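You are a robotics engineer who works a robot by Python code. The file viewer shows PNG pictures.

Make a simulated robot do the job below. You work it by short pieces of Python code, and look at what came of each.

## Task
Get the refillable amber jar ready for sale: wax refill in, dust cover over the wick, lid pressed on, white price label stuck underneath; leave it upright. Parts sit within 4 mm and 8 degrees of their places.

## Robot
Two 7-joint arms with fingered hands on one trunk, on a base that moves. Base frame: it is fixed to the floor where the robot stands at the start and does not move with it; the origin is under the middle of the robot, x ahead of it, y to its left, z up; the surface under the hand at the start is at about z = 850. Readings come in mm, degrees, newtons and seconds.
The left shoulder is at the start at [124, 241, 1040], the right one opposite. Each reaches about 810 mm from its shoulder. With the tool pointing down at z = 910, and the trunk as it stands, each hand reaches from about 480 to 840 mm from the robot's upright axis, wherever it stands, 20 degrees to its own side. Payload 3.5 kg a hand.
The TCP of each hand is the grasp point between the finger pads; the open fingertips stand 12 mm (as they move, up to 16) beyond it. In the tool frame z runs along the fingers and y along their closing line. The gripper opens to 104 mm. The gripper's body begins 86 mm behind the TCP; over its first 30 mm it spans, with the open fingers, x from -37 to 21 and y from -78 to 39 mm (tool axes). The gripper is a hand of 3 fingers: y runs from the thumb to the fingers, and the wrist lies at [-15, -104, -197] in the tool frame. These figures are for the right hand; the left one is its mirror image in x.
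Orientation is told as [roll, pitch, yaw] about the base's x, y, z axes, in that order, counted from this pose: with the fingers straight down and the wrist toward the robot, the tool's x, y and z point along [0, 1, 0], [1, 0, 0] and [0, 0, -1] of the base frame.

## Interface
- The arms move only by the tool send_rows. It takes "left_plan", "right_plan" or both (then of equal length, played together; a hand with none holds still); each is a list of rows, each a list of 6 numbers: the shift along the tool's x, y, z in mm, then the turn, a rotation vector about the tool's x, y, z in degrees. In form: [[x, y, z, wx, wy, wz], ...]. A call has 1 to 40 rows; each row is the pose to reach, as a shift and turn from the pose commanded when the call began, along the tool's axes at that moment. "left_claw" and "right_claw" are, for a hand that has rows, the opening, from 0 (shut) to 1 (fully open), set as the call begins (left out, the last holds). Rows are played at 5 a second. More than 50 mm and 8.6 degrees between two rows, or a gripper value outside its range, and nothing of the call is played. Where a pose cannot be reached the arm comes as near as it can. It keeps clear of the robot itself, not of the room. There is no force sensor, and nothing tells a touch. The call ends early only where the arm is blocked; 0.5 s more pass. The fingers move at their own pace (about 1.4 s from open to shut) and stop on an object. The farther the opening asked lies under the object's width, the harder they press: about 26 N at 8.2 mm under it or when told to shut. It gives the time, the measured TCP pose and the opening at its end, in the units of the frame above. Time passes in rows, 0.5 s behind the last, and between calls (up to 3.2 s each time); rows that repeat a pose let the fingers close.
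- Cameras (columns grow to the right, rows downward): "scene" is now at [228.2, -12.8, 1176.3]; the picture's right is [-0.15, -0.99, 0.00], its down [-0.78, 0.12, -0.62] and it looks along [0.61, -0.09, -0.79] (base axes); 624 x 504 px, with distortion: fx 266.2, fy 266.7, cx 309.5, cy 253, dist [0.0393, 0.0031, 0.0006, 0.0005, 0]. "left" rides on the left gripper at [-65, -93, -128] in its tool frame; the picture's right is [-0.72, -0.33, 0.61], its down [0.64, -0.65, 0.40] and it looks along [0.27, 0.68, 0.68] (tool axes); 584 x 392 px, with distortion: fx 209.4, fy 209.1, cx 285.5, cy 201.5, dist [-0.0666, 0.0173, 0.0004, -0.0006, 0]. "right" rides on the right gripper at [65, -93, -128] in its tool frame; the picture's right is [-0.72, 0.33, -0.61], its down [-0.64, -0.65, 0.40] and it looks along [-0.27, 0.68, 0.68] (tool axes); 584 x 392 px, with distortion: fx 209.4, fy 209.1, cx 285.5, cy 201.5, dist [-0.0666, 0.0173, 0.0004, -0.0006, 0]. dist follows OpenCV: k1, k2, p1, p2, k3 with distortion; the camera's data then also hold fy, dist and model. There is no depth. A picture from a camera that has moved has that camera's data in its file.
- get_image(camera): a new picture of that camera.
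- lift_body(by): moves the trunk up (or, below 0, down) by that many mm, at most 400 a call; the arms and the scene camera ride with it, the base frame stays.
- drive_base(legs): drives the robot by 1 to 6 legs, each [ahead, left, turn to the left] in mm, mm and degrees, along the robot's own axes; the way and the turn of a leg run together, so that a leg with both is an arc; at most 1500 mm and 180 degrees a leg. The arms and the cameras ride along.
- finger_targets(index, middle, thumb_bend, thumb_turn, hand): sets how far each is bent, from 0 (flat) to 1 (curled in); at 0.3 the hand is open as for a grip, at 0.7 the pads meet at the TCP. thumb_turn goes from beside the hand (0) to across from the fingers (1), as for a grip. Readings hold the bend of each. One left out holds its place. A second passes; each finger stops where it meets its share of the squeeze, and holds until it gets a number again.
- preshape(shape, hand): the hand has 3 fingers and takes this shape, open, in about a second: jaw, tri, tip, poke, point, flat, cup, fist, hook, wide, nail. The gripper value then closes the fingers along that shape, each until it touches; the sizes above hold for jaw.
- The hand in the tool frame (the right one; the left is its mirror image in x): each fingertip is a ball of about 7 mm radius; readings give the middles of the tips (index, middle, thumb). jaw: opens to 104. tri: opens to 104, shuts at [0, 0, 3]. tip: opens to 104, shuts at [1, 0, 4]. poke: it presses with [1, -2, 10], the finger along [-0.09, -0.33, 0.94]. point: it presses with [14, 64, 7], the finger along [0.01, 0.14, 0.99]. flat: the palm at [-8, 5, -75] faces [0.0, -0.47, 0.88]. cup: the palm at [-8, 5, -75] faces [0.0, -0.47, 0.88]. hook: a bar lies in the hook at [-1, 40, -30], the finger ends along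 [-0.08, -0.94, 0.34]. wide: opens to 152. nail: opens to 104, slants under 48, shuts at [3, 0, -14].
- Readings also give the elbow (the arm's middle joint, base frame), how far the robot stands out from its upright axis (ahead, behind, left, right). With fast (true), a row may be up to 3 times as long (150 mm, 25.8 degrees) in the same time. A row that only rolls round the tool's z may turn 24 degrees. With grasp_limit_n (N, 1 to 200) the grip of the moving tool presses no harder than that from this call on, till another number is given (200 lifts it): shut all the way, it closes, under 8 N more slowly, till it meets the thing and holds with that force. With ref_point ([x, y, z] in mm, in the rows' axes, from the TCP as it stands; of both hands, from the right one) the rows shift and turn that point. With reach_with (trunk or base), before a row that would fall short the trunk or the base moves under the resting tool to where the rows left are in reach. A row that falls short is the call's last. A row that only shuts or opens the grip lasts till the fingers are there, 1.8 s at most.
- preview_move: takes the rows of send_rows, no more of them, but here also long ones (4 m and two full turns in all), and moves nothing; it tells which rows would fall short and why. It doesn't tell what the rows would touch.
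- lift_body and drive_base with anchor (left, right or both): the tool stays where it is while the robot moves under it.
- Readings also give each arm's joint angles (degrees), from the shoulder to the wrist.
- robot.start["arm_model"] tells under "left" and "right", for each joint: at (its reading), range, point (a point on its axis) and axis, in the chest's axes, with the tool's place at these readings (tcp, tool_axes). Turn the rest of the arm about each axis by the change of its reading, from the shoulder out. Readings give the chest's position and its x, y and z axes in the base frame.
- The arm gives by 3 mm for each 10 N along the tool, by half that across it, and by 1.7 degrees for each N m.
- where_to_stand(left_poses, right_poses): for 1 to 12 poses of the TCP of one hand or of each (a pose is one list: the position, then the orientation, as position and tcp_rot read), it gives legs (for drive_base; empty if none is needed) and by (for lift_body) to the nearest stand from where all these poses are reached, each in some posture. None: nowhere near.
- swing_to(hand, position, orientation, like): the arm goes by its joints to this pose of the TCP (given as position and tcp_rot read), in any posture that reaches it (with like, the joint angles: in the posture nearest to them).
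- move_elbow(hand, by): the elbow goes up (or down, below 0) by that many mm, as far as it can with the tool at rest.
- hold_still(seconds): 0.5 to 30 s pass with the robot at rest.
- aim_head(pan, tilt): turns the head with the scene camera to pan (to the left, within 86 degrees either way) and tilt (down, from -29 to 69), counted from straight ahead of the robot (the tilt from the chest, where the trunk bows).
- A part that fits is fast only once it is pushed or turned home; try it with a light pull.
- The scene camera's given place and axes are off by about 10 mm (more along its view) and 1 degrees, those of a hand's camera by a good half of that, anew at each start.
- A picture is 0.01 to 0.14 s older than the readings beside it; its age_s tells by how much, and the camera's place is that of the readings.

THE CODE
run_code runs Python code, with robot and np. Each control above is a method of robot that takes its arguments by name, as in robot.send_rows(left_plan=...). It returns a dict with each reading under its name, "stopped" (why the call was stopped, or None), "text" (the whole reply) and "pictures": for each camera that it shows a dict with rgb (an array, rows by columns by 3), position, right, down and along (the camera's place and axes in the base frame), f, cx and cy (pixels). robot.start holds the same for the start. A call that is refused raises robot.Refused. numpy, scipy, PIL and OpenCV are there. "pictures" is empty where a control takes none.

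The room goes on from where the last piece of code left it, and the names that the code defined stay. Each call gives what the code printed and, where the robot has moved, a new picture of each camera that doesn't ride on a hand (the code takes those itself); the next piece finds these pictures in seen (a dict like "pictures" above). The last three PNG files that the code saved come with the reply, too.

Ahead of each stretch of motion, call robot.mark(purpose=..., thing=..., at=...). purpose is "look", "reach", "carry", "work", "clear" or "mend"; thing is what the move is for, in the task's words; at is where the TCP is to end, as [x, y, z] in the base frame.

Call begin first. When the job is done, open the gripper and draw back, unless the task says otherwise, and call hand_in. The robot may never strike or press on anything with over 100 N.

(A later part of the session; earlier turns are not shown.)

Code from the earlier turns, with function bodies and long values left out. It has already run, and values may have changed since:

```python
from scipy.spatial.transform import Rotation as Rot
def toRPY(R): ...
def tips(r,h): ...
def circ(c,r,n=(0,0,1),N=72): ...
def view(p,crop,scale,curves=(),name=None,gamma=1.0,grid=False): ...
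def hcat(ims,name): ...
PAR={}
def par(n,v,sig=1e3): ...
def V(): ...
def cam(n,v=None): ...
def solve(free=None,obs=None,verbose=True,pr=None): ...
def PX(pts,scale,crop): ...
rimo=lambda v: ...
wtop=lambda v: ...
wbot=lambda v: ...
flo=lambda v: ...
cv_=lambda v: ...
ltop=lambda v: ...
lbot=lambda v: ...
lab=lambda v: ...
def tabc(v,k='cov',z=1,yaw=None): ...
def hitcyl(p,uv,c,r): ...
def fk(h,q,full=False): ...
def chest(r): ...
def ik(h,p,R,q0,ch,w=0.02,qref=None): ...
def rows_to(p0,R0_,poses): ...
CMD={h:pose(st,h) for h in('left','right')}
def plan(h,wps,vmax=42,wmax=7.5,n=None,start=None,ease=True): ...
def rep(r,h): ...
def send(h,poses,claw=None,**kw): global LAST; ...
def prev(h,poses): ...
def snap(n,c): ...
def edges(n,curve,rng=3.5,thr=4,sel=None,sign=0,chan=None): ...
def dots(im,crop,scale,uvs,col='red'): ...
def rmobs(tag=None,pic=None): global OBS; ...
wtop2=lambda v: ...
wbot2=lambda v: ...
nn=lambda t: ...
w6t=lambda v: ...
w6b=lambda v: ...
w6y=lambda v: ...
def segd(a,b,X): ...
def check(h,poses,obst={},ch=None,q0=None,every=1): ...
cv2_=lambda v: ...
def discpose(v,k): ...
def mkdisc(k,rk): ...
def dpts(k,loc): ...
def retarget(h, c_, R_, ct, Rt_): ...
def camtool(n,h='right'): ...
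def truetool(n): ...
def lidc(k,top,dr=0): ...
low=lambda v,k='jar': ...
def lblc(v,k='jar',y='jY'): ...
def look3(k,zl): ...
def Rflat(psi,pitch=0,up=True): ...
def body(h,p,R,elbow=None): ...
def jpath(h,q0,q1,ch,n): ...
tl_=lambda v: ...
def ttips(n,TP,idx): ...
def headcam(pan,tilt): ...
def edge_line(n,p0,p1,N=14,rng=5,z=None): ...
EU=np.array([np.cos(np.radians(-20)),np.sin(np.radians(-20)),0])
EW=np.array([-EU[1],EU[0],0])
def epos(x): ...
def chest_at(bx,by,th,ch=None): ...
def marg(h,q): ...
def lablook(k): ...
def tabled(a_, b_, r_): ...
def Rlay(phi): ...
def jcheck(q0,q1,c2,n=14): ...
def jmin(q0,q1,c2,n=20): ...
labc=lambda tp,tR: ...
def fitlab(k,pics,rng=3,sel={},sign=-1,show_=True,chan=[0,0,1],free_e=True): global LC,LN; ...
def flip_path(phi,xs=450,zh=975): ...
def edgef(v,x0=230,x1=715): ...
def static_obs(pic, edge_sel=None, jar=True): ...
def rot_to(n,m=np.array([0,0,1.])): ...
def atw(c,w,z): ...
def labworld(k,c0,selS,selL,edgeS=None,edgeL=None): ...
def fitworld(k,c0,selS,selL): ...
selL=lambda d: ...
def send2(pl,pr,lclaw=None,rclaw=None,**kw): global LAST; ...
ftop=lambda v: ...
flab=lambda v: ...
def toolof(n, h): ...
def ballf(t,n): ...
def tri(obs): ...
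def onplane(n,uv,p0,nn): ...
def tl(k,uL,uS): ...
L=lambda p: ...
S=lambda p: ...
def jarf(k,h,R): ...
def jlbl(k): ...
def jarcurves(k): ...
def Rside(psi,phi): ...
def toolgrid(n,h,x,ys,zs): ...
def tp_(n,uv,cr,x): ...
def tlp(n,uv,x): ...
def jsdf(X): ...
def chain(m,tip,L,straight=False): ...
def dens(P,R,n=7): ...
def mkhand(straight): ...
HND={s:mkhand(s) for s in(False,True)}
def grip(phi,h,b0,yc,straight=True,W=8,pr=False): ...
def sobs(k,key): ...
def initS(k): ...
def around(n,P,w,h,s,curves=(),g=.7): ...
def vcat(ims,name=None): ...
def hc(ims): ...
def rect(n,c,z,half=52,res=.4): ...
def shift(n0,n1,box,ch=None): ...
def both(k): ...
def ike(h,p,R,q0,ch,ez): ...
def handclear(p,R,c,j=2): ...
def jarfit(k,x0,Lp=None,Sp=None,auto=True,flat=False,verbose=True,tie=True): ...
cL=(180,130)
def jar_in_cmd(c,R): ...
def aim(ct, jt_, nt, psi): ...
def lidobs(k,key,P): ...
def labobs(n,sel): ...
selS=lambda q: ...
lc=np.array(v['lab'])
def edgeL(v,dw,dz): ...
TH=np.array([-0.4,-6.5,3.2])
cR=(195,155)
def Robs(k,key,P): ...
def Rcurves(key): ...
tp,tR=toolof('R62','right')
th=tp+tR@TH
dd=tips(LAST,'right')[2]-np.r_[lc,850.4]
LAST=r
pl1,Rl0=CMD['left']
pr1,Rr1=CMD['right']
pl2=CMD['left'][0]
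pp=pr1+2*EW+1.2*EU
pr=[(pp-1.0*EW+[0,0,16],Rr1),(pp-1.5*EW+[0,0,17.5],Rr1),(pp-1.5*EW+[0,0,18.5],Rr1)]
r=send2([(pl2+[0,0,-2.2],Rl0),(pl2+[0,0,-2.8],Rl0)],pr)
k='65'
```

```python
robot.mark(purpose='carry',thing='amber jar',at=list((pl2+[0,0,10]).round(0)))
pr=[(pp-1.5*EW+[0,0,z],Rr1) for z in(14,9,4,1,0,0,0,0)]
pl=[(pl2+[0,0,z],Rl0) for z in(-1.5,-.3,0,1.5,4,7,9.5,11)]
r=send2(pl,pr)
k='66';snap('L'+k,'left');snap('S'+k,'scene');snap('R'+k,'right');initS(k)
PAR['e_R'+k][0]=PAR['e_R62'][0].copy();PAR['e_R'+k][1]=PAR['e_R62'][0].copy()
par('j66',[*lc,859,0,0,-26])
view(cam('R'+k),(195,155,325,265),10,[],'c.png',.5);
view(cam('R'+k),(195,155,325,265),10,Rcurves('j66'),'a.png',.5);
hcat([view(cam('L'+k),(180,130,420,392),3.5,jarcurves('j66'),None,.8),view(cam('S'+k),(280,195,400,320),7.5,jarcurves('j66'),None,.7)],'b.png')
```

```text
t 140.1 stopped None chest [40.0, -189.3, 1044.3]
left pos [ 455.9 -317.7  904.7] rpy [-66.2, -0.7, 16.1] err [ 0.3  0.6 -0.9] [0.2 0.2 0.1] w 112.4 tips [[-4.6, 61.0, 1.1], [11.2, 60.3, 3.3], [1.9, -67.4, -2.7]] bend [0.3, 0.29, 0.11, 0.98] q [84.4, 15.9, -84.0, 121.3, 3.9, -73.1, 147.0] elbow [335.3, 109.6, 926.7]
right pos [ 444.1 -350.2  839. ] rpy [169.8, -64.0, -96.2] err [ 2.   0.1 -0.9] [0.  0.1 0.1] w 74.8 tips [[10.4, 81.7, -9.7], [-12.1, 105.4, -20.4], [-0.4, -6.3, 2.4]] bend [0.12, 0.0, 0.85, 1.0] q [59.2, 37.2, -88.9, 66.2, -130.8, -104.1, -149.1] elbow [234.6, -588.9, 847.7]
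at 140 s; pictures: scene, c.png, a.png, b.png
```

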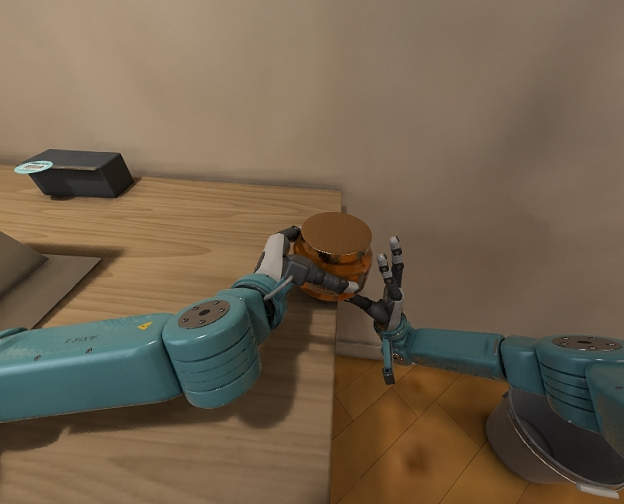

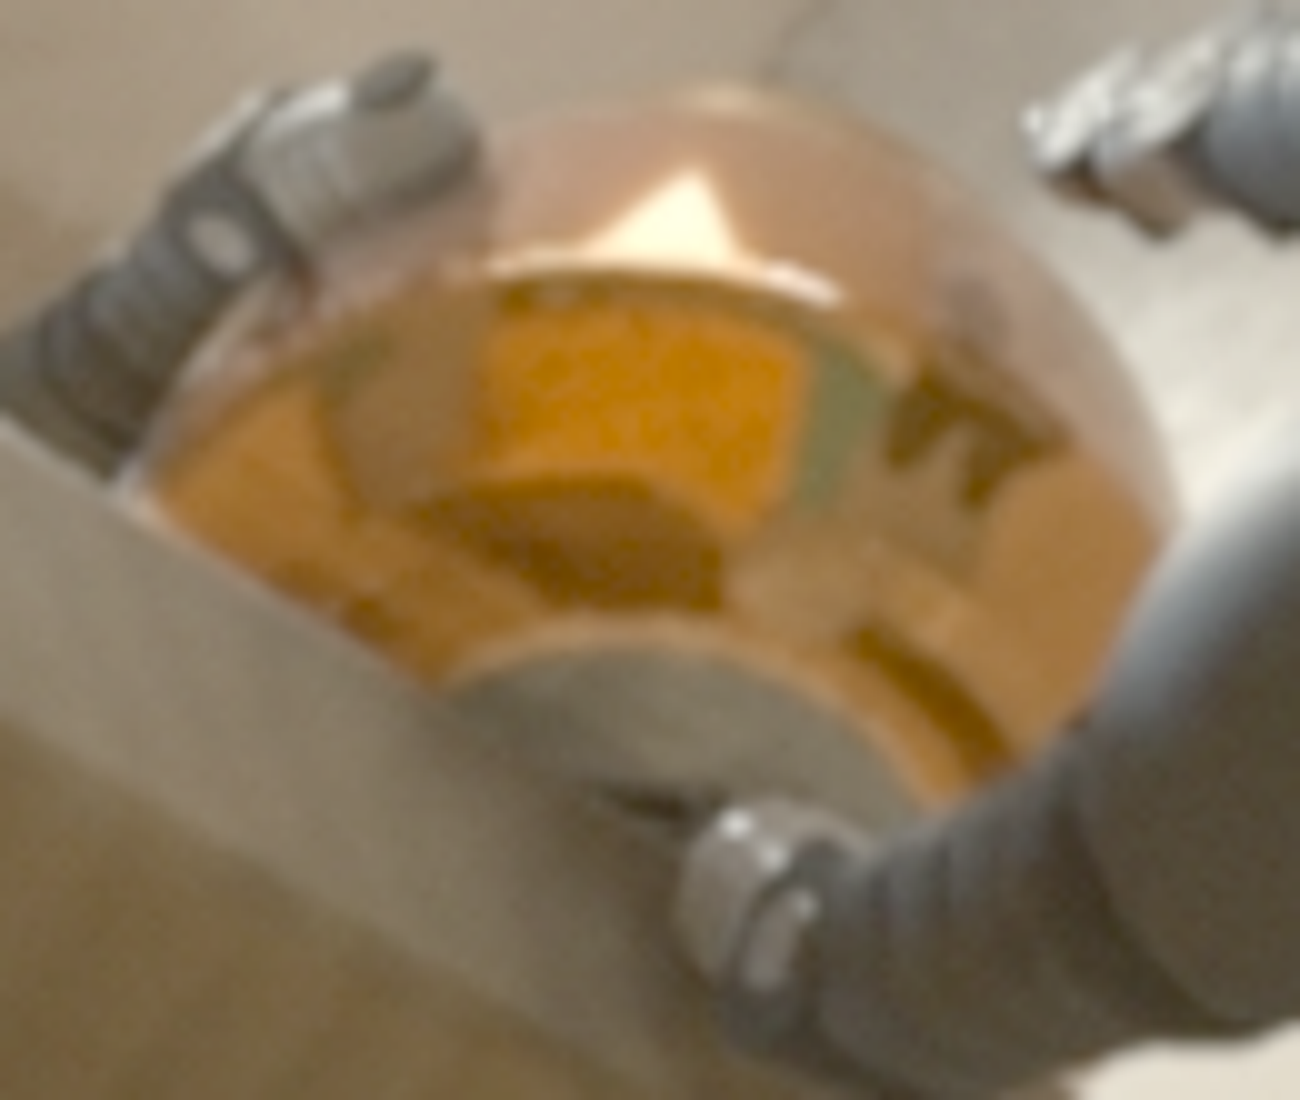

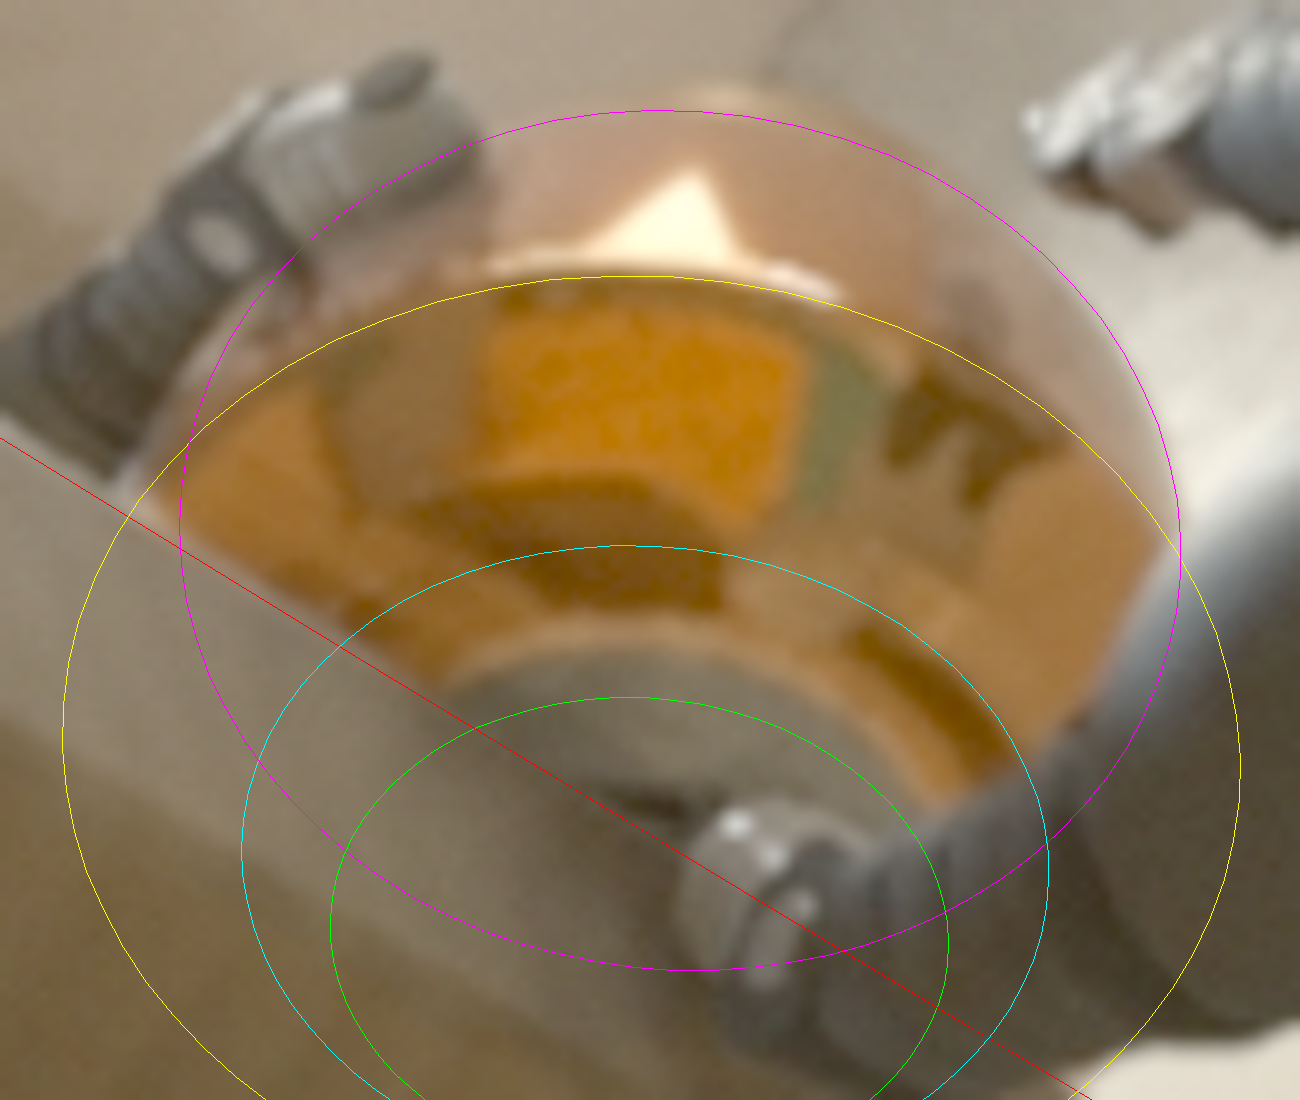

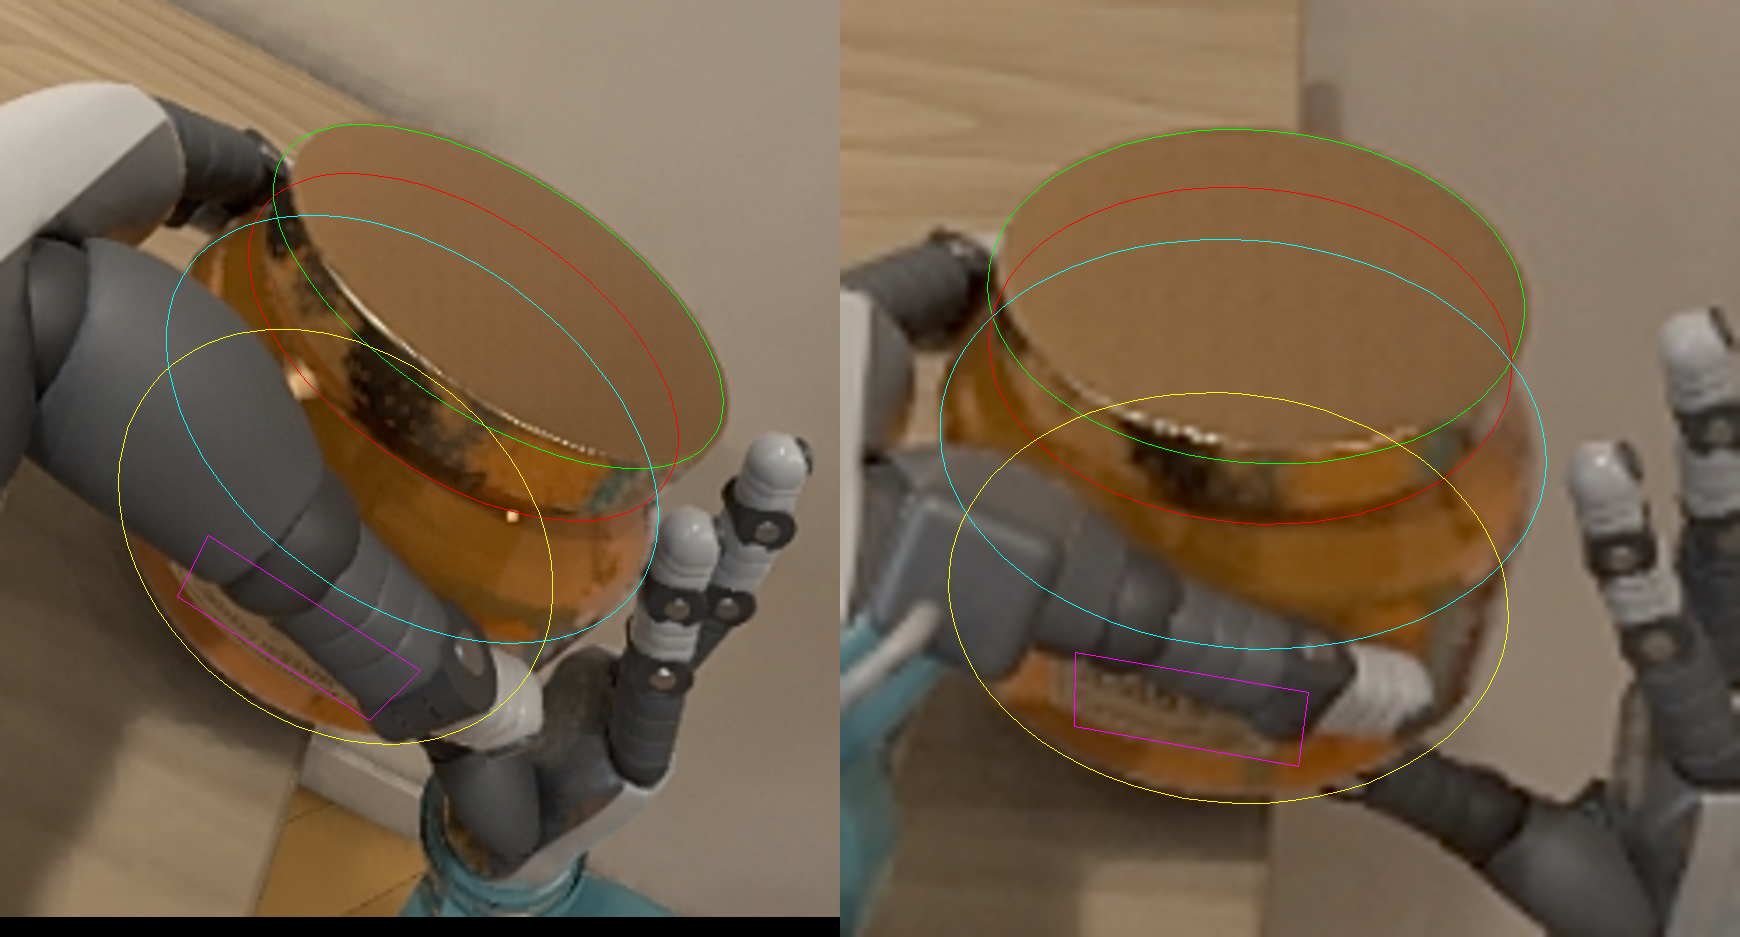

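```python
R66={'ch':PX([(160,470),(235,398),(320,343),(420,298),(520,274),(640,270),(760,285),(860,316),(960,365),(1060,432),(1140,510)],10,cR),
     'sh':PX([(560,118),(680,100),(800,108),(920,170),(1040,265),(1120,375),(1168,485)],10,cR),'edge':PX([(0,422),(110,505),(300,610),(440,700),(1070,1085)],10,cR)}
lab66=PX([(445,692),(510,665),(580,648),(650,645),(720,655),(790,685),(850,725),(895,770),(925,808)],10,cR)
L66={'top':PX([(292,185),(318,138),(390,124),(525,157),(652,252),(728,390),(706,437),(626,455),(560,440),(472,398),(398,350),(332,287)],3.5,cL),'bot':PX([(420,462),(490,497),(565,512),(630,503)],3.5,cL)}
S66={'top':PX([(162,285),(215,190),(310,143),(400,130),(530,155),(640,220),(690,310),(655,390),(560,435),(450,447),(330,428),(225,375)],7.5,(280,195)),'bot':PX([(330,500),(450,517),(560,500)],7.5,(280,195))}
PAR['j66'][2]=np.array([20,20,20,15,15,.01]);PAR['e_R66'][2]=np.array([1,1,1,.1,.1,.1])
par('off',[0,0],10);par('offz',0.,.7)
def flj(v):
    c,R=discpose(v,'j66');return c+v['off'][0]*EU+v['off'][1]*EW+R[:,2]*v['offz'],v['labRa'],R[:,2]
for it in range(2):
    OB=lidobs('66','j66',{'L':L66,'S':S66})+[('ch','R66','c',lambda v:jarf('j66',v['hCh'],v['rCh'])(v),R66['ch'],.8),('sh','R66','c',lambda v:jarf('j66',v['hSh'],60)(v),R66['sh'],1.),('edge','R66','l',lambda v:edgef(v,200,740)+EW*(-1.2)+[0,0,-.5],R66['edge'],.7),('lab','R66','c',flj,lab66,.6)]
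    solve(free=['j66','e_L66','e_S66','e_R66','off','offz'],obs=OB,verbose=it==1)
v=V();c66,R66_=discpose(v,'j66');print('tilt',np.degrees(np.arccos(R66_[2,2])).round(1))
view(cam('R66'),(195,155,325,265),10,[circ(*flj(v))]+Rcurves('j66')[1:],'a.png',.5);
```

```text
e_L66 [-0.65  0.14 -0.35 -0.04 -0.05  0.02] +- [0.5 0.6 0.8 0.1 0.1 0.1]
e_S66 [-0.47  0.15  0.37 -0.02 -0.19 -0.05] +- [0.5 0.6 0.7 0.  0.  0.1]
e_R66 [-2.15  0.76 -3.41  0.01  0.15  0.06] +- [0.8 0.6 0.9 0.1 0.1 0.1]
j66 [ 452.35 -320.59  859.27    0.97    0.86  -26.  ] +- [0.7 0.6 0.7 0.2 0.2 0. ]
off [ 0.57 -0.04] +- [0.6 0.6]
offz [-0.04] +- [0.7]
big res: [('top', 'L66', 1.63)]
tilt 1.3
at 140 s; pictures: a.png
```

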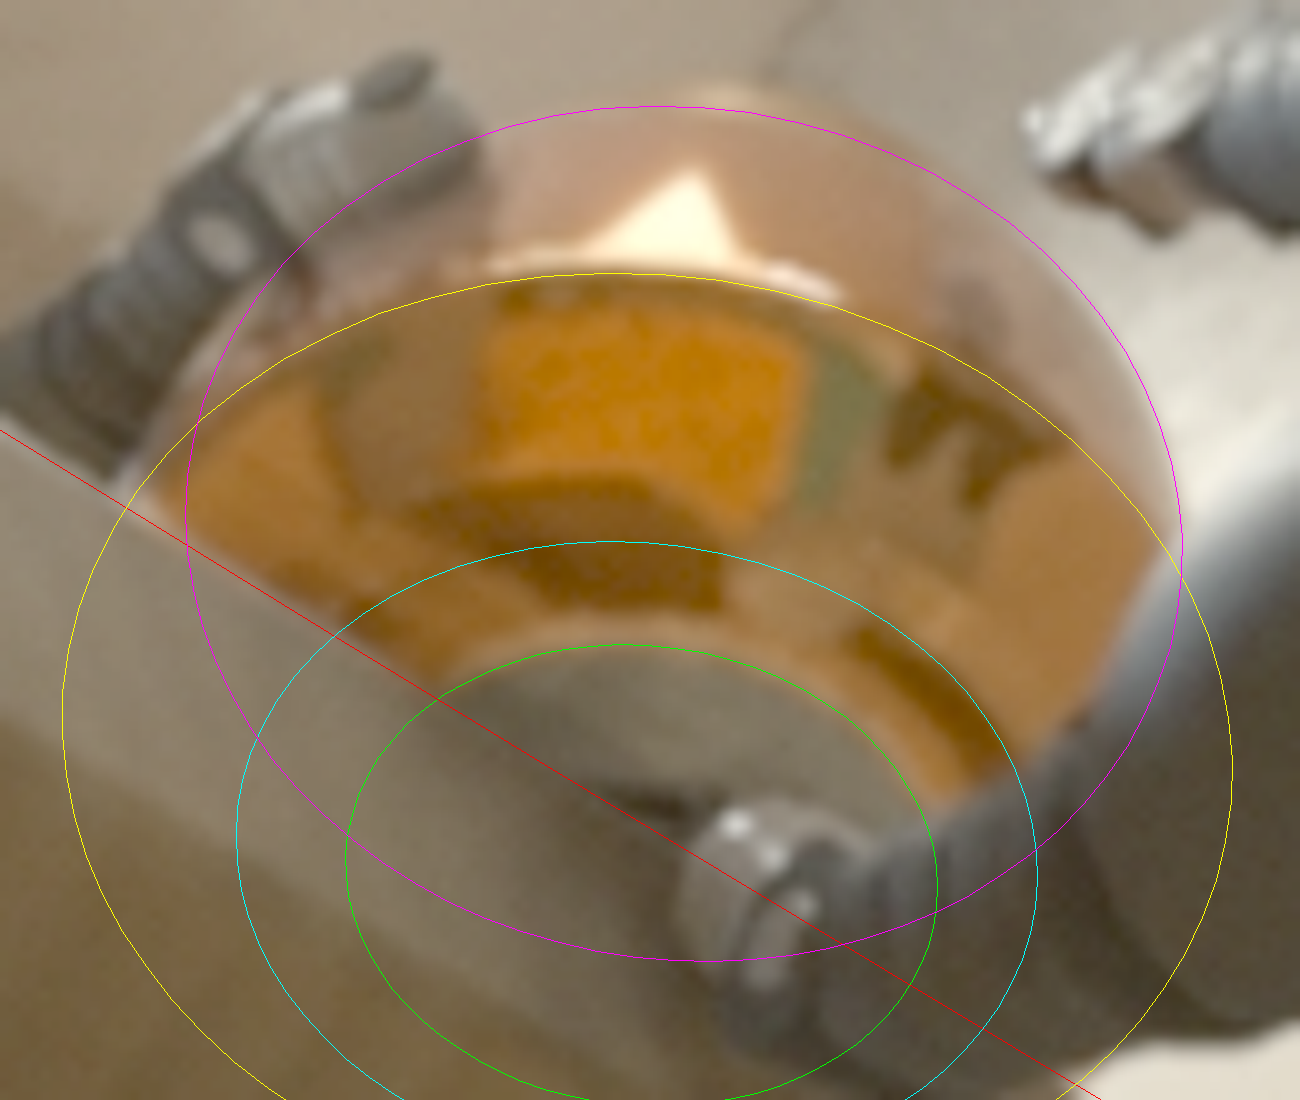

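```python
jt_,nt=jar_in_cmd(c66,R66_)
home=np.array([544.,-122.])
pH,RH=aim(np.r_[home,850.4],jt_,nt,25)
pl0,Rl0=CMD['left']
pl=plan('left',[(pl0+(pH-pl0)*[.12,.12,0]+[0,0,6],Rot.from_matrix([Rl0,RH]).mean([.88,.12]).as_matrix()),(pH+(pl0-pH)*[.1,.1,0]+[0,0,15],Rot.from_matrix([Rl0,RH]).mean([.1,.9]).as_matrix()),(pH+[0,0,7],RH)],vmax=20)
pl+=[(pH+[0,0,z],RH) for z in(3.5,1,-1)]
pr0,Rr0=CMD['right'];Rr2=Rflat(72,5,up=False)
pr=plan('right',[(pr0-45*EW+[0,0,-3],Rr0),(pr0-120*EW-20*EU+[0,0,70],Rr2)],n=12)
print(np.degrees(Rot.from_matrix(Rr0.T@Rr2).magnitude()))
FO=66;check('left',pl,every=4);FO=20;check('right',pr,every=4);prev('left',pl);prev('right',pr)
```

```text
30.970158686593855
0 [ 459. -310.  908.] [-67.  -1.  16.] q [ 85.  17. -84. 122.   4. -73. 147.] e 0.0 0.0 {'card': (45, 'fore'), 'table': (22, 'fore'), 'wall': (223, 'fing')}
4 [ 490. -242.  912.] [-67.  -1.  19.] q [ 85.  30. -81. 126.   7. -67. 147.] e 0.0 0.0 {'card': (67, 'fore'), 'table': (32, 'fore'), 'wall': (219, 'fing')}
8 [ 523. -170.  912.] [-67.  -1.  23.] q [ 85.  42. -79. 126.   9. -58. 146.] e 0.0 0.0 {'card': (72, 'fore'), 'table': (41, 'fing'), 'wall': (215, 'fing')}
12 [ 546. -118.  904.] [-68.  -1.  25.] q [ 83.  50. -78. 124.   9. -50. 147.] e 0.0 0.0 {'card': (56, 'fore'), 'table': (33, 'fing'), 'wall': (212, 'fing')}
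15 [ 546. -118.  896.] [-68.  -1.  25.] q [ 82.  50. -79. 123.   7. -49. 147.] e 0.0 0.0 {'card': (53, 'fore'), 'table': (25, 'fing'), 'wall': (212, 'fing')}
0 [ 439. -360.  839.] [170. -64. -97.] q [  59.   38.  -89.   66. -131. -105. -149.] e 0.0 0.0 {'card': (447, 'thumb'), 'table': (-248, 'fore'), 'wall': (234, 'fore')}
4 [ 413. -418.  842.] [169. -72. -96.] q [  59.   52.  -91.   75. -134. -103. -148.] e 0.0 0.0 {'card': (507, 'thumb'), 'table': (-224, 'fore'), 'wall': (235, 'fore')}
8 [ 391. -451.  879.] [155. -87. -82.] q [  65.   71.  -92.   91. -140.  -90. -146.] e 0.0 0.0 {'card': (534, 'fing'), 'table': (-140, 'fore'), 'wall': (240, 'fore')}
11 [ 382. -456.  910.] [ -0. -85.  72.] q [  69.   81.  -90.  100. -144.  -81. -143.] e 0.0 0.0 {'card': (534, 'fing'), 'table': (-84, 'fore'), 'wall': (245, 'fore')}
every row is in reach
left fingertips at the last pose, as now bent (base frame): [[602.0, -95.0, 900.0], [600.0, -91.0, 884.0], [483.0, -143.0, 893.0]]
every row is in reach
right fingertips at the last pose, as now bent (base frame): [[373.0, -455.0, 993.0], [391.0, -469.0, 1017.0], [384.0, -454.0, 903.0]]
at 140 s; pictures: scene
```

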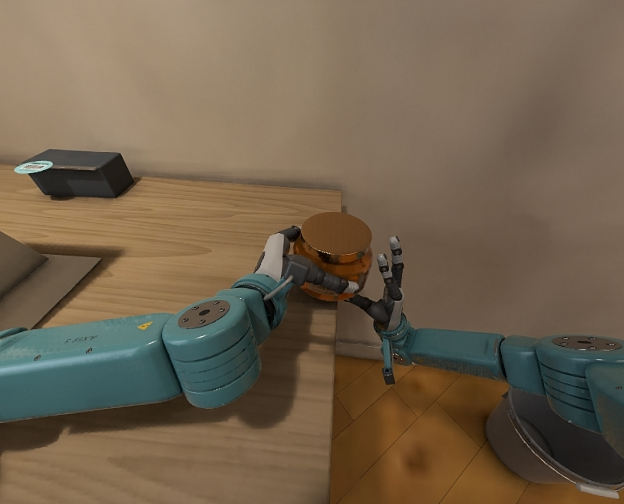

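```python
pr=plan('right',[(pr0-35*EW+[0,0,-2],Rr0),(pr0-85*EW-10*EU+[0,0,35],Rflat(72,-10,up=False))],n=11)
robot.mark(purpose='carry',thing='amber jar',at=list(pH.round(0)))
r=send2(pl,pr)
k='67';snap('L'+k,'left');snap('S'+k,'scene');snap('R'+k,'right');initS(k)
par('j67',[*home,850.4,0,0,-17.3])
hcat([view(cam('L'+k),(180,130,420,392),3.5,jarcurves('j67'),None,.8),view(cam('S'+k),(120,175,260,300),7,jarcurves('j67'),None,.7)],'b.png')
view(cam('L'+k),(0,0,584,392),2,[],'a.png',.8);view(cam('R'+k),(0,0,584,392),2,[],'c.png',.6);
```

```text
t 143.6 stopped None chest [39.6, -188.4, 1043.9]
left pos [ 545.5 -118.3  895.5] rpy [-67.7, -0.5, 24.9] err [-0.9 -0.  -0.2] [-0.1  0.3 -0.1] w 111.5 tips [[-4.9, 60.4, 1.8], [11.5, 60.2, 2.7], [1.3, -67.8, -3.1]] bend [0.3, 0.3, 0.11, 0.97] q [82.5, 49.9, -78.6, 123.5, 8.0, -49.2, 147.0] elbow [254.9, 265.0, 953.6]
right pos [ 406.  -427.2  875.3] rpy [-179.4, -79.8, -108.7] err [ 2.4 -0.5  0.4] [ 0.2 -0.2 -0.1] w 76.9 tips [[10.4, 81.7, -9.7], [-12.1, 105.4, -20.4], [0.2, -7.6, 3.7]] bend [0.11, 0.0, 0.85, 1.0] q [62.2, 63.1, -89.7, 87.0, -137.8, -94.1, -150.5] elbow [175.0, -684.7, 921.6]
at 144 s; pictures: scene, b.png, a.png, c.png
```

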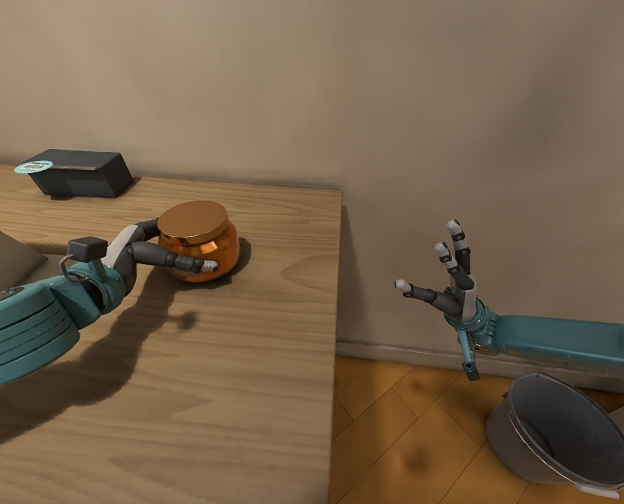

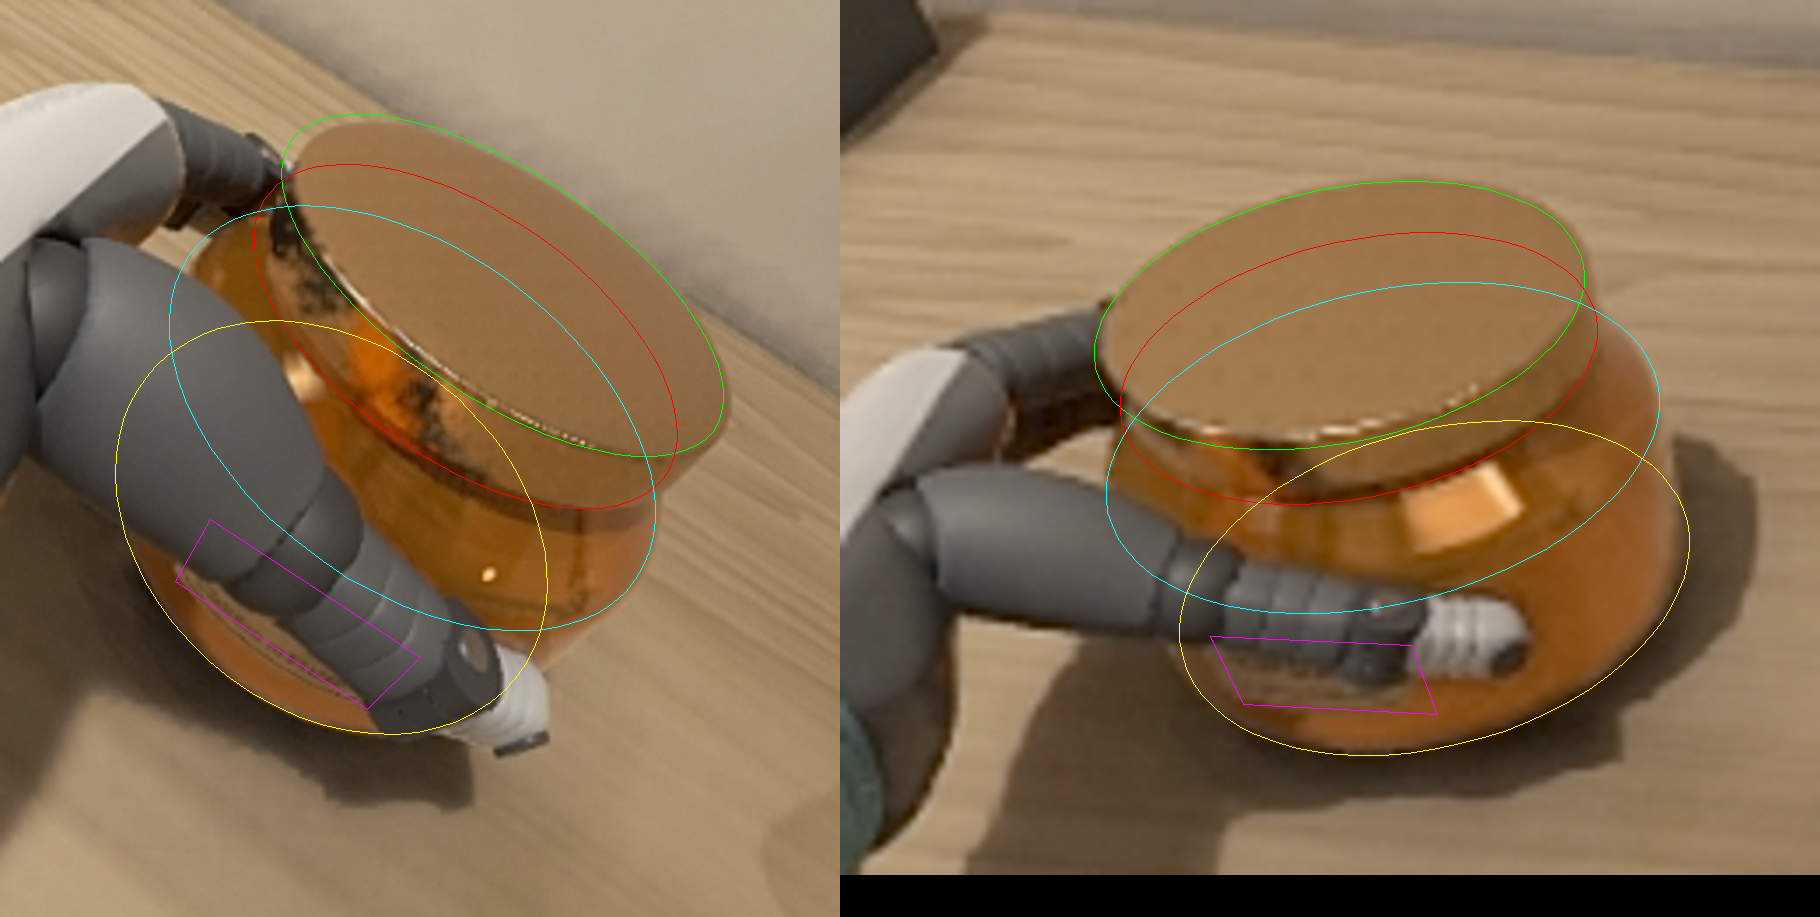

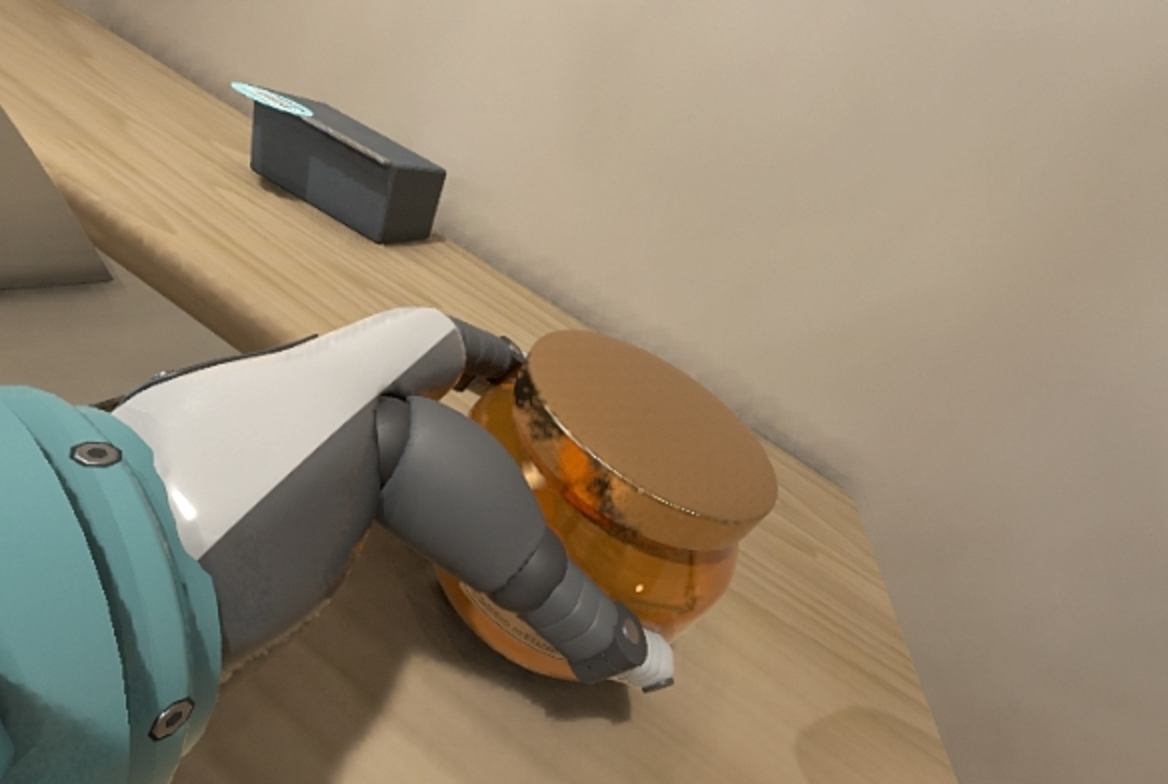

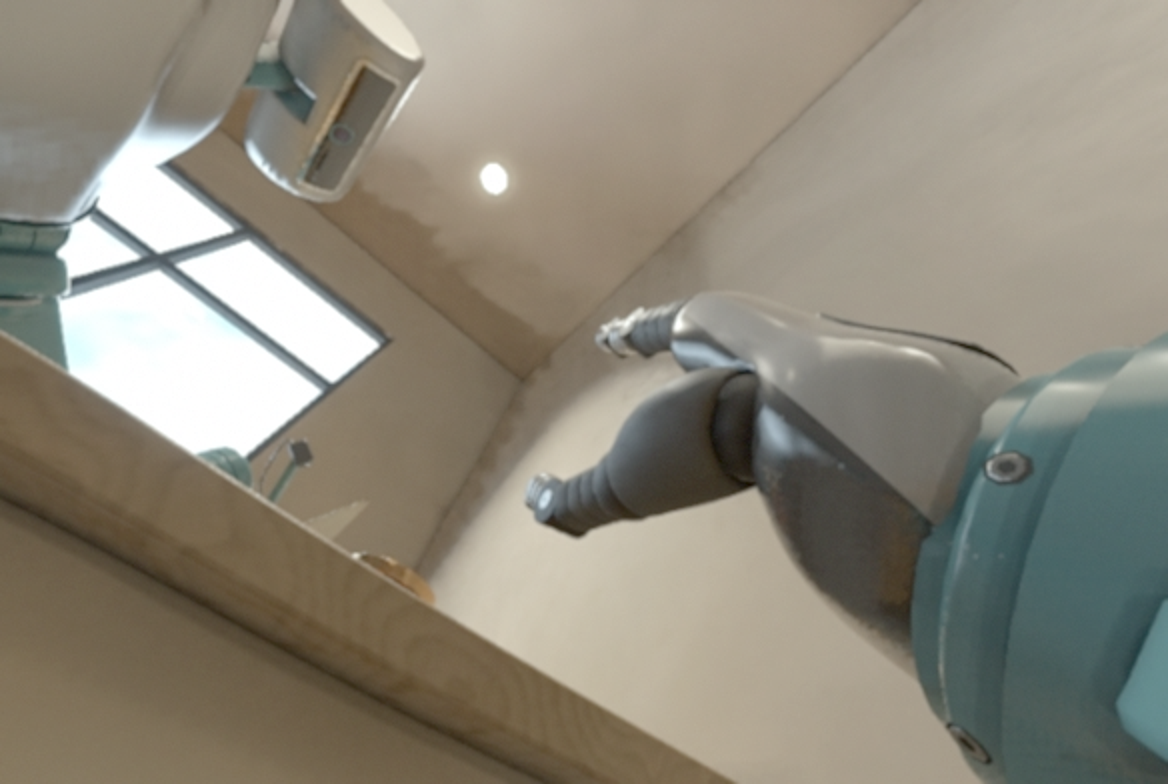

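```python
p0,R0=CMD['left']
print(toRPY(R0), home, pH)
jar=np.array(home,float)
fw=np.array([np.sin(np.radians(25)),-np.cos(np.radians(25))])
print('now',handclear(p0,R0,jar))
wps=[(np.r_[p0[:2]-fw*6,912],Rside(23,63)),
     (np.r_[jar-fw*20,935],Rside(18,53)),
     (np.r_[jar-fw*14,968],Rside(10,36)),
     (np.r_[jar-fw*25+np.array([-25,15]),1030],Rside(5,25))]
P=plan('left',wps,vmax=30,wmax=6.5)
print(len(P))
for p,R in P: print(np.round(p),toRPY(R).round(0),handclear(p,R,jar))
check('left',P)
prev('left',P)
print(HND[False].keys(), [len(HND[False][k]) for k in 'imt'])
for j in range(len(HND[False]['i'])): print(j,[HND[False][k][j][0][-1].round(0) for k in 'imt'])
```

```text
9.  962.] [-38.  -0.  11.] q [113.  46. -84. 115.  62. -60. 101.] e 0.0 0.0 {'card': (67, 'wrist'), 'table': (90, 'fing'), 'wall': (253, 'fing')}
6 [ 536. -108.  978.] [-34.  -0.   9.] q [117.  44. -83. 112.  68. -64.  95.] e 0.0 0.0 {'card': (73, 'wrist'), 'table': (106, 'fing'), 'wall': (255, 'fing')}
7 [ 525.  -98. 1002.] [-29.  -0.   7.] q [121.  44. -82. 111.  74. -69.  89.] e 0.0 0.0 {'card': (83, 'palm'), 'table': (130, 'fing'), 'wall': (267, 'fing')}
8 [ 514.  -89. 1021.] [-26.  -0.   6.] q [124.  44. -81. 111.  78. -73.  85.] e 0.0 0.0 {'card': (79, 'palm'), 'table': (149, 'fing'), 'wall': (279, 'fing')}
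9 [ 508.  -84. 1030.] [-25.   0.   5.] q [126.  44. -81. 110.  80. -74.  83.] e 0.0 0.0 {'card': (77, 'palm'), 'table': (158, 'fing'), 'wall': (284, 'fing')}
every row is in reach
left fingertips at the last pose, as now bent (base frame): [[569.0, -83.0, 1030.0], [567.0, -69.0, 1021.0], [440.0, -88.0, 1031.0]]
dict_keys(['i', 'm', 't']) [88, 88, 88]
0 [array([ -6.,  84., -16.]), array([ 11.,  84., -14.]), array([  0., -84., -15.])]
1 [array([ -6.,  83., -16.]), array([ 11.,  84., -13.]), array([  0., -84., -15.])]
2 [array([ -6.,  83., -15.]), array([ 11.,  83., -13.]), array([  0., -83., -14.])]
3 [array([ -6.,  82., -15.]), array([ 11.,  82., -13.]), array([  0., -82., -14.])]
4 [array([ -6.,  82., -14.]), array([ 11.,  82., -12.]), array([  0., -82., -14.])]
5 [array([ -6.,  82., -14.]), array([ 11.,  82., -12.]), array([  0., -82., -13.])]
6 [array([ -6.,  81., -13.]), array([ 11.,  81., -11.]), array([  0., -81., -13.])]
7 [array([ -6.,  80., -13.]), array([ 11.,  80., -11.]), array([  0., -80., -13.])]
8 [array([ -6.,  80., -13.]), array([ 11.,  80., -11.]), array([  0., -80., -12.])]
9 [array([ -6.,  80., -12.]), array([ 11.,  80., -10.]), array([  0., -80., -12.])]
10 [array([ -6.,  79., -12.]), array([ 11.,  79., -10.]), array([  0., -79., -12.])]
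11 [array([ -6.,  78., -11.]), array([ 11.,  78., -10.]), array([  0., -78., -11.])]
12 [array([ -6.,  78., -11.]), array([11., 78., -9.]), array([  0., -78., -11.])]
13 [array([ -6.,  78., -10.]), array([11., 77., -9.]), array([  0., -78., -11.])]
14 [array([ -6.,  77., -10.]), array([11., 77., -9.]), array([  0., -77., -10.])]
15 [array([ -6.,  76., -10.]), array([11., 76., -8.]), array([  0., -76., -10.])]
16 [array([-6., 76., -9.]), array([11., 76., -8.]), array([  0., -76., -10.])]
17 [array([-6., 76., -9.]), array([11., 76., -7.]), array([  0., -76.,  -9.])]
18 [array([-6., 75., -8.]), array([11., 75., -7.]), array([  0., -75.,  -9.])]
19 [array([-6., 74., -8.]), array([11., 74., -7.]), array([  0., -74.,  -9.])]
20 [array([-6., 74., -7.]), array([11., 74., -6.]), array([  0., -74.,  -8.])]
21 [array([-6., 74., -7.]), array([11., 74., -6.]), array([  0., -74.,  -8.])]
22 [array([-6., 73., -7.]), array([11., 73., -6.]), array([  0., -73.,  -8.])]
23 [array([-6., 72., -6.]), array([11., 72., -5.]), array([  0., -72.,  -7.])]
24 [array([-6., 72., -6.]), array([11., 72., -5.]), array([  0., -72.,  -7.])]
25 [array([-6., 72., -5.]), array([11., 71., -5.]), array([  0., -72.,  -6.])]
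26 [array([-6., 71., -5.]), array([11., 71., -4.]), array([  0., -71.,  -6.])]
27 [array([-6., 70., -4.]), array([11., 70., -4.]), array([  0., -70.,  -6.])]
28 [array([-6., 70., -4.]), array([11., 70., -3.]), array([  0., -70.,  -5.])]
29 [array([-6., 70., -4.]), array([11., 70., -3.]), array([  0., -70.,  -5.])]
30 [array([-6., 69., -3.]), array([11., 69., -3.]), array([  0., -69.,  -5.])]
31 [array([-6., 68., -3.]), array([11., 68., -2.]), array([  0., -68.,  -4.])]
32 [array([-6., 68., -2.]), array([11., 68., -2.]), array([  0., -68.,  -4.])]
33 [array([-6., 68., -2.]), array([11., 68., -2.]), array([  0., -68.,  -4.])]
34 [array([-6., 67., -2.]), array([11., 67., -1.]), array([  0., -67.,  -3.])]
35 [array([-6., 67., -1.]), array([11., 66., -1.]), array([  0., -66.,  -3.])]
36 [array([-6., 66., -1.]), array([11., 66., -0.]), array([  0., -66.,  -3.])]
37 [array([-6., 66., -1.]), array([11., 66., -0.]), array([  0., -66.,  -2.])]
38 [array([-6., 65., -0.]), array([11., 65.,  0.]), array([  0., -65.,  -2.])]
39 [array([-6., 64., -0.]), array([11., 64.,  1.]), array([  0., -64.,  -2.])]
40 [array([-6., 64.,  0.]), array([11., 64.,  1.]), array([  0., -64.,  -1.])]
41 [array([-6., 63.,  1.]), array([11., 64.,  1.]), array([  0., -64.,  -1.])]
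42 [array([-6., 63.,  1.]), array([11., 63.,  2.]), array([  0., -63.,  -1.])]
43 [array([-6., 62.,  1.]), array([11., 62.,  2.]), array([  0., -62.,  -0.])]
44 [array([-6., 62.,  1.]), array([11., 62.,  2.]), array([  0., -62.,   0.])]
45 [array([-6., 62.,  2.]), array([11., 62.,  3.]), array([  0., -62.,   0.])]
46 [array([-6., 61.,  2.]), array([11., 61.,  3.]), array([  0., -61.,   0.])]
47 [array([-6., 60.,  2.]), array([11., 61.,  3.]), array([  0., -60.,   1.])]
48 [array([-6., 60.,  2.]), array([11., 60.,  3.]), array([  0., -60.,   1.])]
49 [array([-6., 60.,  2.]), array([11., 60.,  3.]), array([  0., -60.,   1.])]
50 [array([-6., 59.,  3.]), array([11., 59.,  3.]), array([  0., -59.,   1.])]
51 [array([-6., 58.,  3.]), array([11., 59.,  3.]), array([  0., -58.,   2.])]
52 [array([-6., 58.,  3.]), array([11., 58.,  3.]), array([  0., -58.,   2.])]
53 [array([-6., 58.,  3.]), array([11., 58.,  4.]), array([  0., -58.,   2.])]
54 [array([-6., 57.,  3.]), array([11., 57.,  4.]), array([  0., -57.,   2.])]
55 [array([-6., 57.,  3.]), array([11., 57.,  4.]), array([  0., -56.,   2.])]
56 [array([-6., 56.,  4.]), array([11., 56.,  4.]), array([  0., -56.,   3.])]
57 [array([-6., 55.,  4.]), array([11., 56.,  4.]), array([  0., -56.,   3.])]
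58 [array([-6., 55.,  4.]), array([11., 55.,  4.]), array([  0., -55.,   3.])]
59 [array([-6., 54.,  4.]), array([11., 54.,  4.]), array([  0., -54.,   3.])]
60 [array([-6., 54.,  4.]), array([11., 54.,  4.]), array([  0., -54.,   3.])]
61 [array([-6., 54.,  4.]), array([11., 53.,  4.]), array([  0., -54.,   3.])]
62 [array([-6., 53.,  4.]), array([11., 53.,  4.]), array([  0., -53.,   3.])]
63 [array([-6., 53.,  4.]), array([11., 52.,  5.]), array([  0., -52.,   3.])]
64 [array([-6., 52.,  4.]), array([11., 52.,  5.]), array([  0., -52.,   3.])]
65 [array([-6., 52.,  5.]), array([11., 52.,  5.]), array([  0., -52.,   3.])]
66 [array([-6., 51.,  5.]), array([11., 51.,  5.]), array([  0., -51.,   3.])]
67 [array([-6., 50.,  5.]), array([11., 50.,  5.]), array([  0., -50.,   3.])]
68 [array([-6., 50.,  5.]), array([11., 50.,  5.]), array([  0., -50.,   3.])]
69 [array([-6., 50.,  5.]), array([11., 50.,  5.]), array([  0., -50.,   3.])]
70 [array([-6., 49.,  5.]), array([11., 49.,  5.]), array([  0., -49.,   3.])]
71 [array([-6., 48.,  5.]), array([11., 48.,  5.]), array([  0., -48.,   3.])]
72 [array([-6., 48.,  5.]), array([11., 48.,  5.]), array([  0., -48.,   3.])]
73 [array([-6., 48.,  5.]), array([11., 48.,  5.]), array([  0., -48.,   3.])]
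74 [array([-6., 47.,  5.]), array([11., 47.,  5.]), array([  0., -47.,   3.])]
75 [array([-6., 46.,  5.]), array([11., 46.,  5.]), array([  0., -46.,   3.])]
76 [array([-6., 46.,  5.]), array([11., 46.,  5.]), array([  0., -46.,   3.])]
77 [array([-6., 46.,  5.]), array([11., 46.,  5.]), array([  0., -46.,   4.])]
78 [array([-6., 45.,  5.]), array([11., 45.,  5.]), array([  0., -45.,   4.])]
79 [array([-6., 44.,  5.]), array([11., 45.,  5.]), array([  0., -44.,   4.])]
80 [array([-6., 44.,  5.]), array([11., 44.,  5.]), array([  0., -44.,   4.])]
81 [array([-6., 44.,  5.]), array([11., 44.,  5.]), array([  0., -44.,   4.])]
82 [array([-6., 43.,  5.]), array([11., 43.,  5.]), array([  0., -43.,   4.])]
83 [array([-6., 42.,  5.]), array([11., 42.,  5.]), array([  0., -42.,   4.])]
84 [array([-6., 42.,  5.]), array([11., 42.,  5.]), array([  0., -42.,   4.])]
85 [array([-6., 42.,  6.]), array([11., 42.,  5.]), array([  0., -42.,   4.])]
86 [array([-6., 41.,  6.]), array([11., 41.,  5.]), array([  0., -41.,   4.])]
87 [array([-6., 40.,  6.]), array([11., 40.,  5.]), array([  0., -40.,   4.])]
at 144 s; pictures: scene
```

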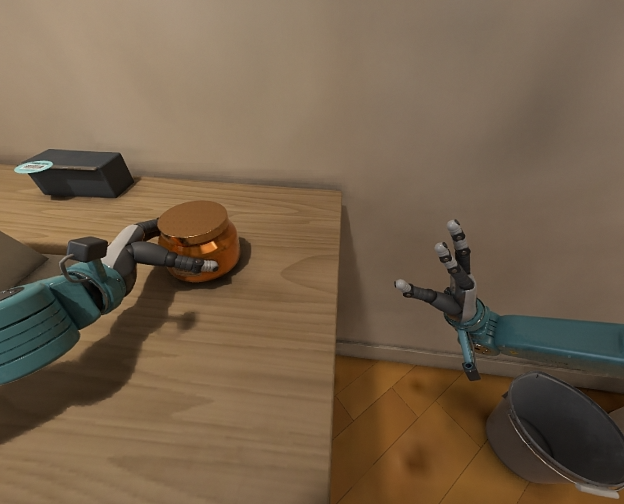

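```python
print('now',handclear(p0,R0,jar))
for p,R in P: print(np.round(p),toRPY(R).round(0),handclear(p,R,jar))
check('left',P[:6]);
```

```text
now {'i': 18, 'm': 19, 't': 3, 'palm': 13}
[ 545. -115.  905.] [-65.  -0.  24.] {'i': 19, 'm': 23, 't': 8, 'palm': 17}
[ 542. -110.  919.] [-61.  -0.  22.] {'i': 27, 'm': 24, 't': 17, 'palm': 28}
[ 536. -104.  931.] [-55.  -0.  19.] {'i': 29, 'm': 29, 't': 24, 'palm': 40}
[ 536. -104.  942.] [-49.  -0.  16.] {'i': 30, 'm': 31, 't': 29, 'palm': 48}
[ 537. -107.  951.] [-44.  -0.  14.] {'i': 33, 'm': 31, 't': 34, 'palm': 54}
[ 538. -109.  962.] [-38.  -0.  11.] {'i': 40, 'm': 34, 't': 42, 'palm': 65}
[ 536. -108.  978.] [-34.  -0.   9.] {'i': 51, 'm': 45, 't': 55, 'palm': 84}
[ 525.  -98. 1002.] [-29.  -0.   7.] {'i': 70, 'm': 63, 't': 81, 'palm': 111}
[ 514.  -89. 1021.] [-26.  -0.   6.] {'i': 88, 'm': 81, 't': 106, 'palm': 134}
[ 508.  -84. 1030.] [-25.   0.   5.] {'i': 97, 'm': 90, 't': 117, 'palm': 145}
0 [ 545. -115.  905.] [-65.  -0.  24.] q [ 86.  51. -80. 124.  14. -50. 143.] e 0.0 0.0 {'card': (56, 'fore'), 'table': (33, 'fing'), 'wall': (247, 'fing')}
1 [ 542. -110.  919.] [-61.  -0.  22.] q [ 93.  52. -81. 124.  25. -50. 136.] e 0.0 0.0 {'card': (58, 'wrist'), 'table': (46, 'fing'), 'wall': (251, 'fing')}
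2 [ 536. -104.  931.] [-55.  -0.  19.] q [ 99.  53. -82. 124.  37. -51. 126.] e 0.0 0.0 {'card': (55, 'wrist'), 'table': (59, 'fing'), 'wall': (258, 'fing')}
3 [ 536. -104.  942.] [-49.  -0.  16.] q [105.  51. -83. 122.  47. -53. 117.] e 0.0 0.0 {'card': (57, 'wrist'), 'table': (70, 'fing'), 'wall': (258, 'fing')}
4 [ 537. -107.  951.] [-44.  -0.  14.] q [109.  49. -84. 119.  55. -56. 109.] e 0.0 0.0 {'card': (62, 'wrist'), 'table': (79, 'fing'), 'wall': (255, 'fing')}
5 [ 538. -109.  962.] [-38.  -0.  11.] q [113.  46. -84. 115.  62. -60. 101.] e 0.0 0.0 {'card': (67, 'wrist'), 'table': (90, 'fing'), 'wall': (253, 'fing')}
at 144 s; pictures: none, as the robot has not moved
```

```python
robot.mark(purpose='clear',thing='amber jar',at=[508,-84,1030])
pl=[(p0+np.array([0,0,-0.6]),R0)]
r=send2(pl,[CMD['right']],lclaw=1.0,rclaw=1.0)
print(r['left_grip_width'],r['left_fingertips'],r['right_grip_width'],r['right_shape'])
snap('L68','left');snap('S68','scene')
from PIL import Image
a=robot.get_image(camera='left')['pictures']['left']['rgb']
Image.fromarray(a).resize((1168,784),Image.LANCZOS).save('l68.png')
```

```text
t 145.3 stopped None chest [39.1, -188.4, 1044.0]
left pos [ 544.1 -116.9  894.6] rpy [-67.7, -0.4, 24.9] err [-2.3  1.4 -0.5] [-0.1  0.4 -0.1] w 152.0 tips [[-6.4, 81.9, -14.4], [10.5, 83.4, -13.2], [2.2, -83.6, -15.9]] bend [0.14, 0.16, 0.0, 1.0] q [82.3, 49.9, -78.6, 123.6, 7.9, -49.2, 147.0] elbow [256.5, 266.1, 953.6]
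right pos [ 405.6 -427.1  875.3] rpy [-179.3, -79.8, -108.8] err [ 2.  -0.4  0.4] [ 0.2 -0.2 -0.1] w 151.4 tips [[5.3, 82.5, -14.5], [-10.8, 83.0, -13.9], [0.4, -83.7, -15.5]] bend [0.14, 0.16, 0.0, 1.0] q [62.2, 63.1, -89.7, 87.0, -137.8, -94.1, -150.5] elbow [175.0, -684.7, 921.6]
152.0 [[-6.4, 81.9, -14.4], [10.5, 83.4, -13.2], [2.2, -83.6, -15.9]] 151.4 wide
at 145 s; pictures: scene, l68.png
```

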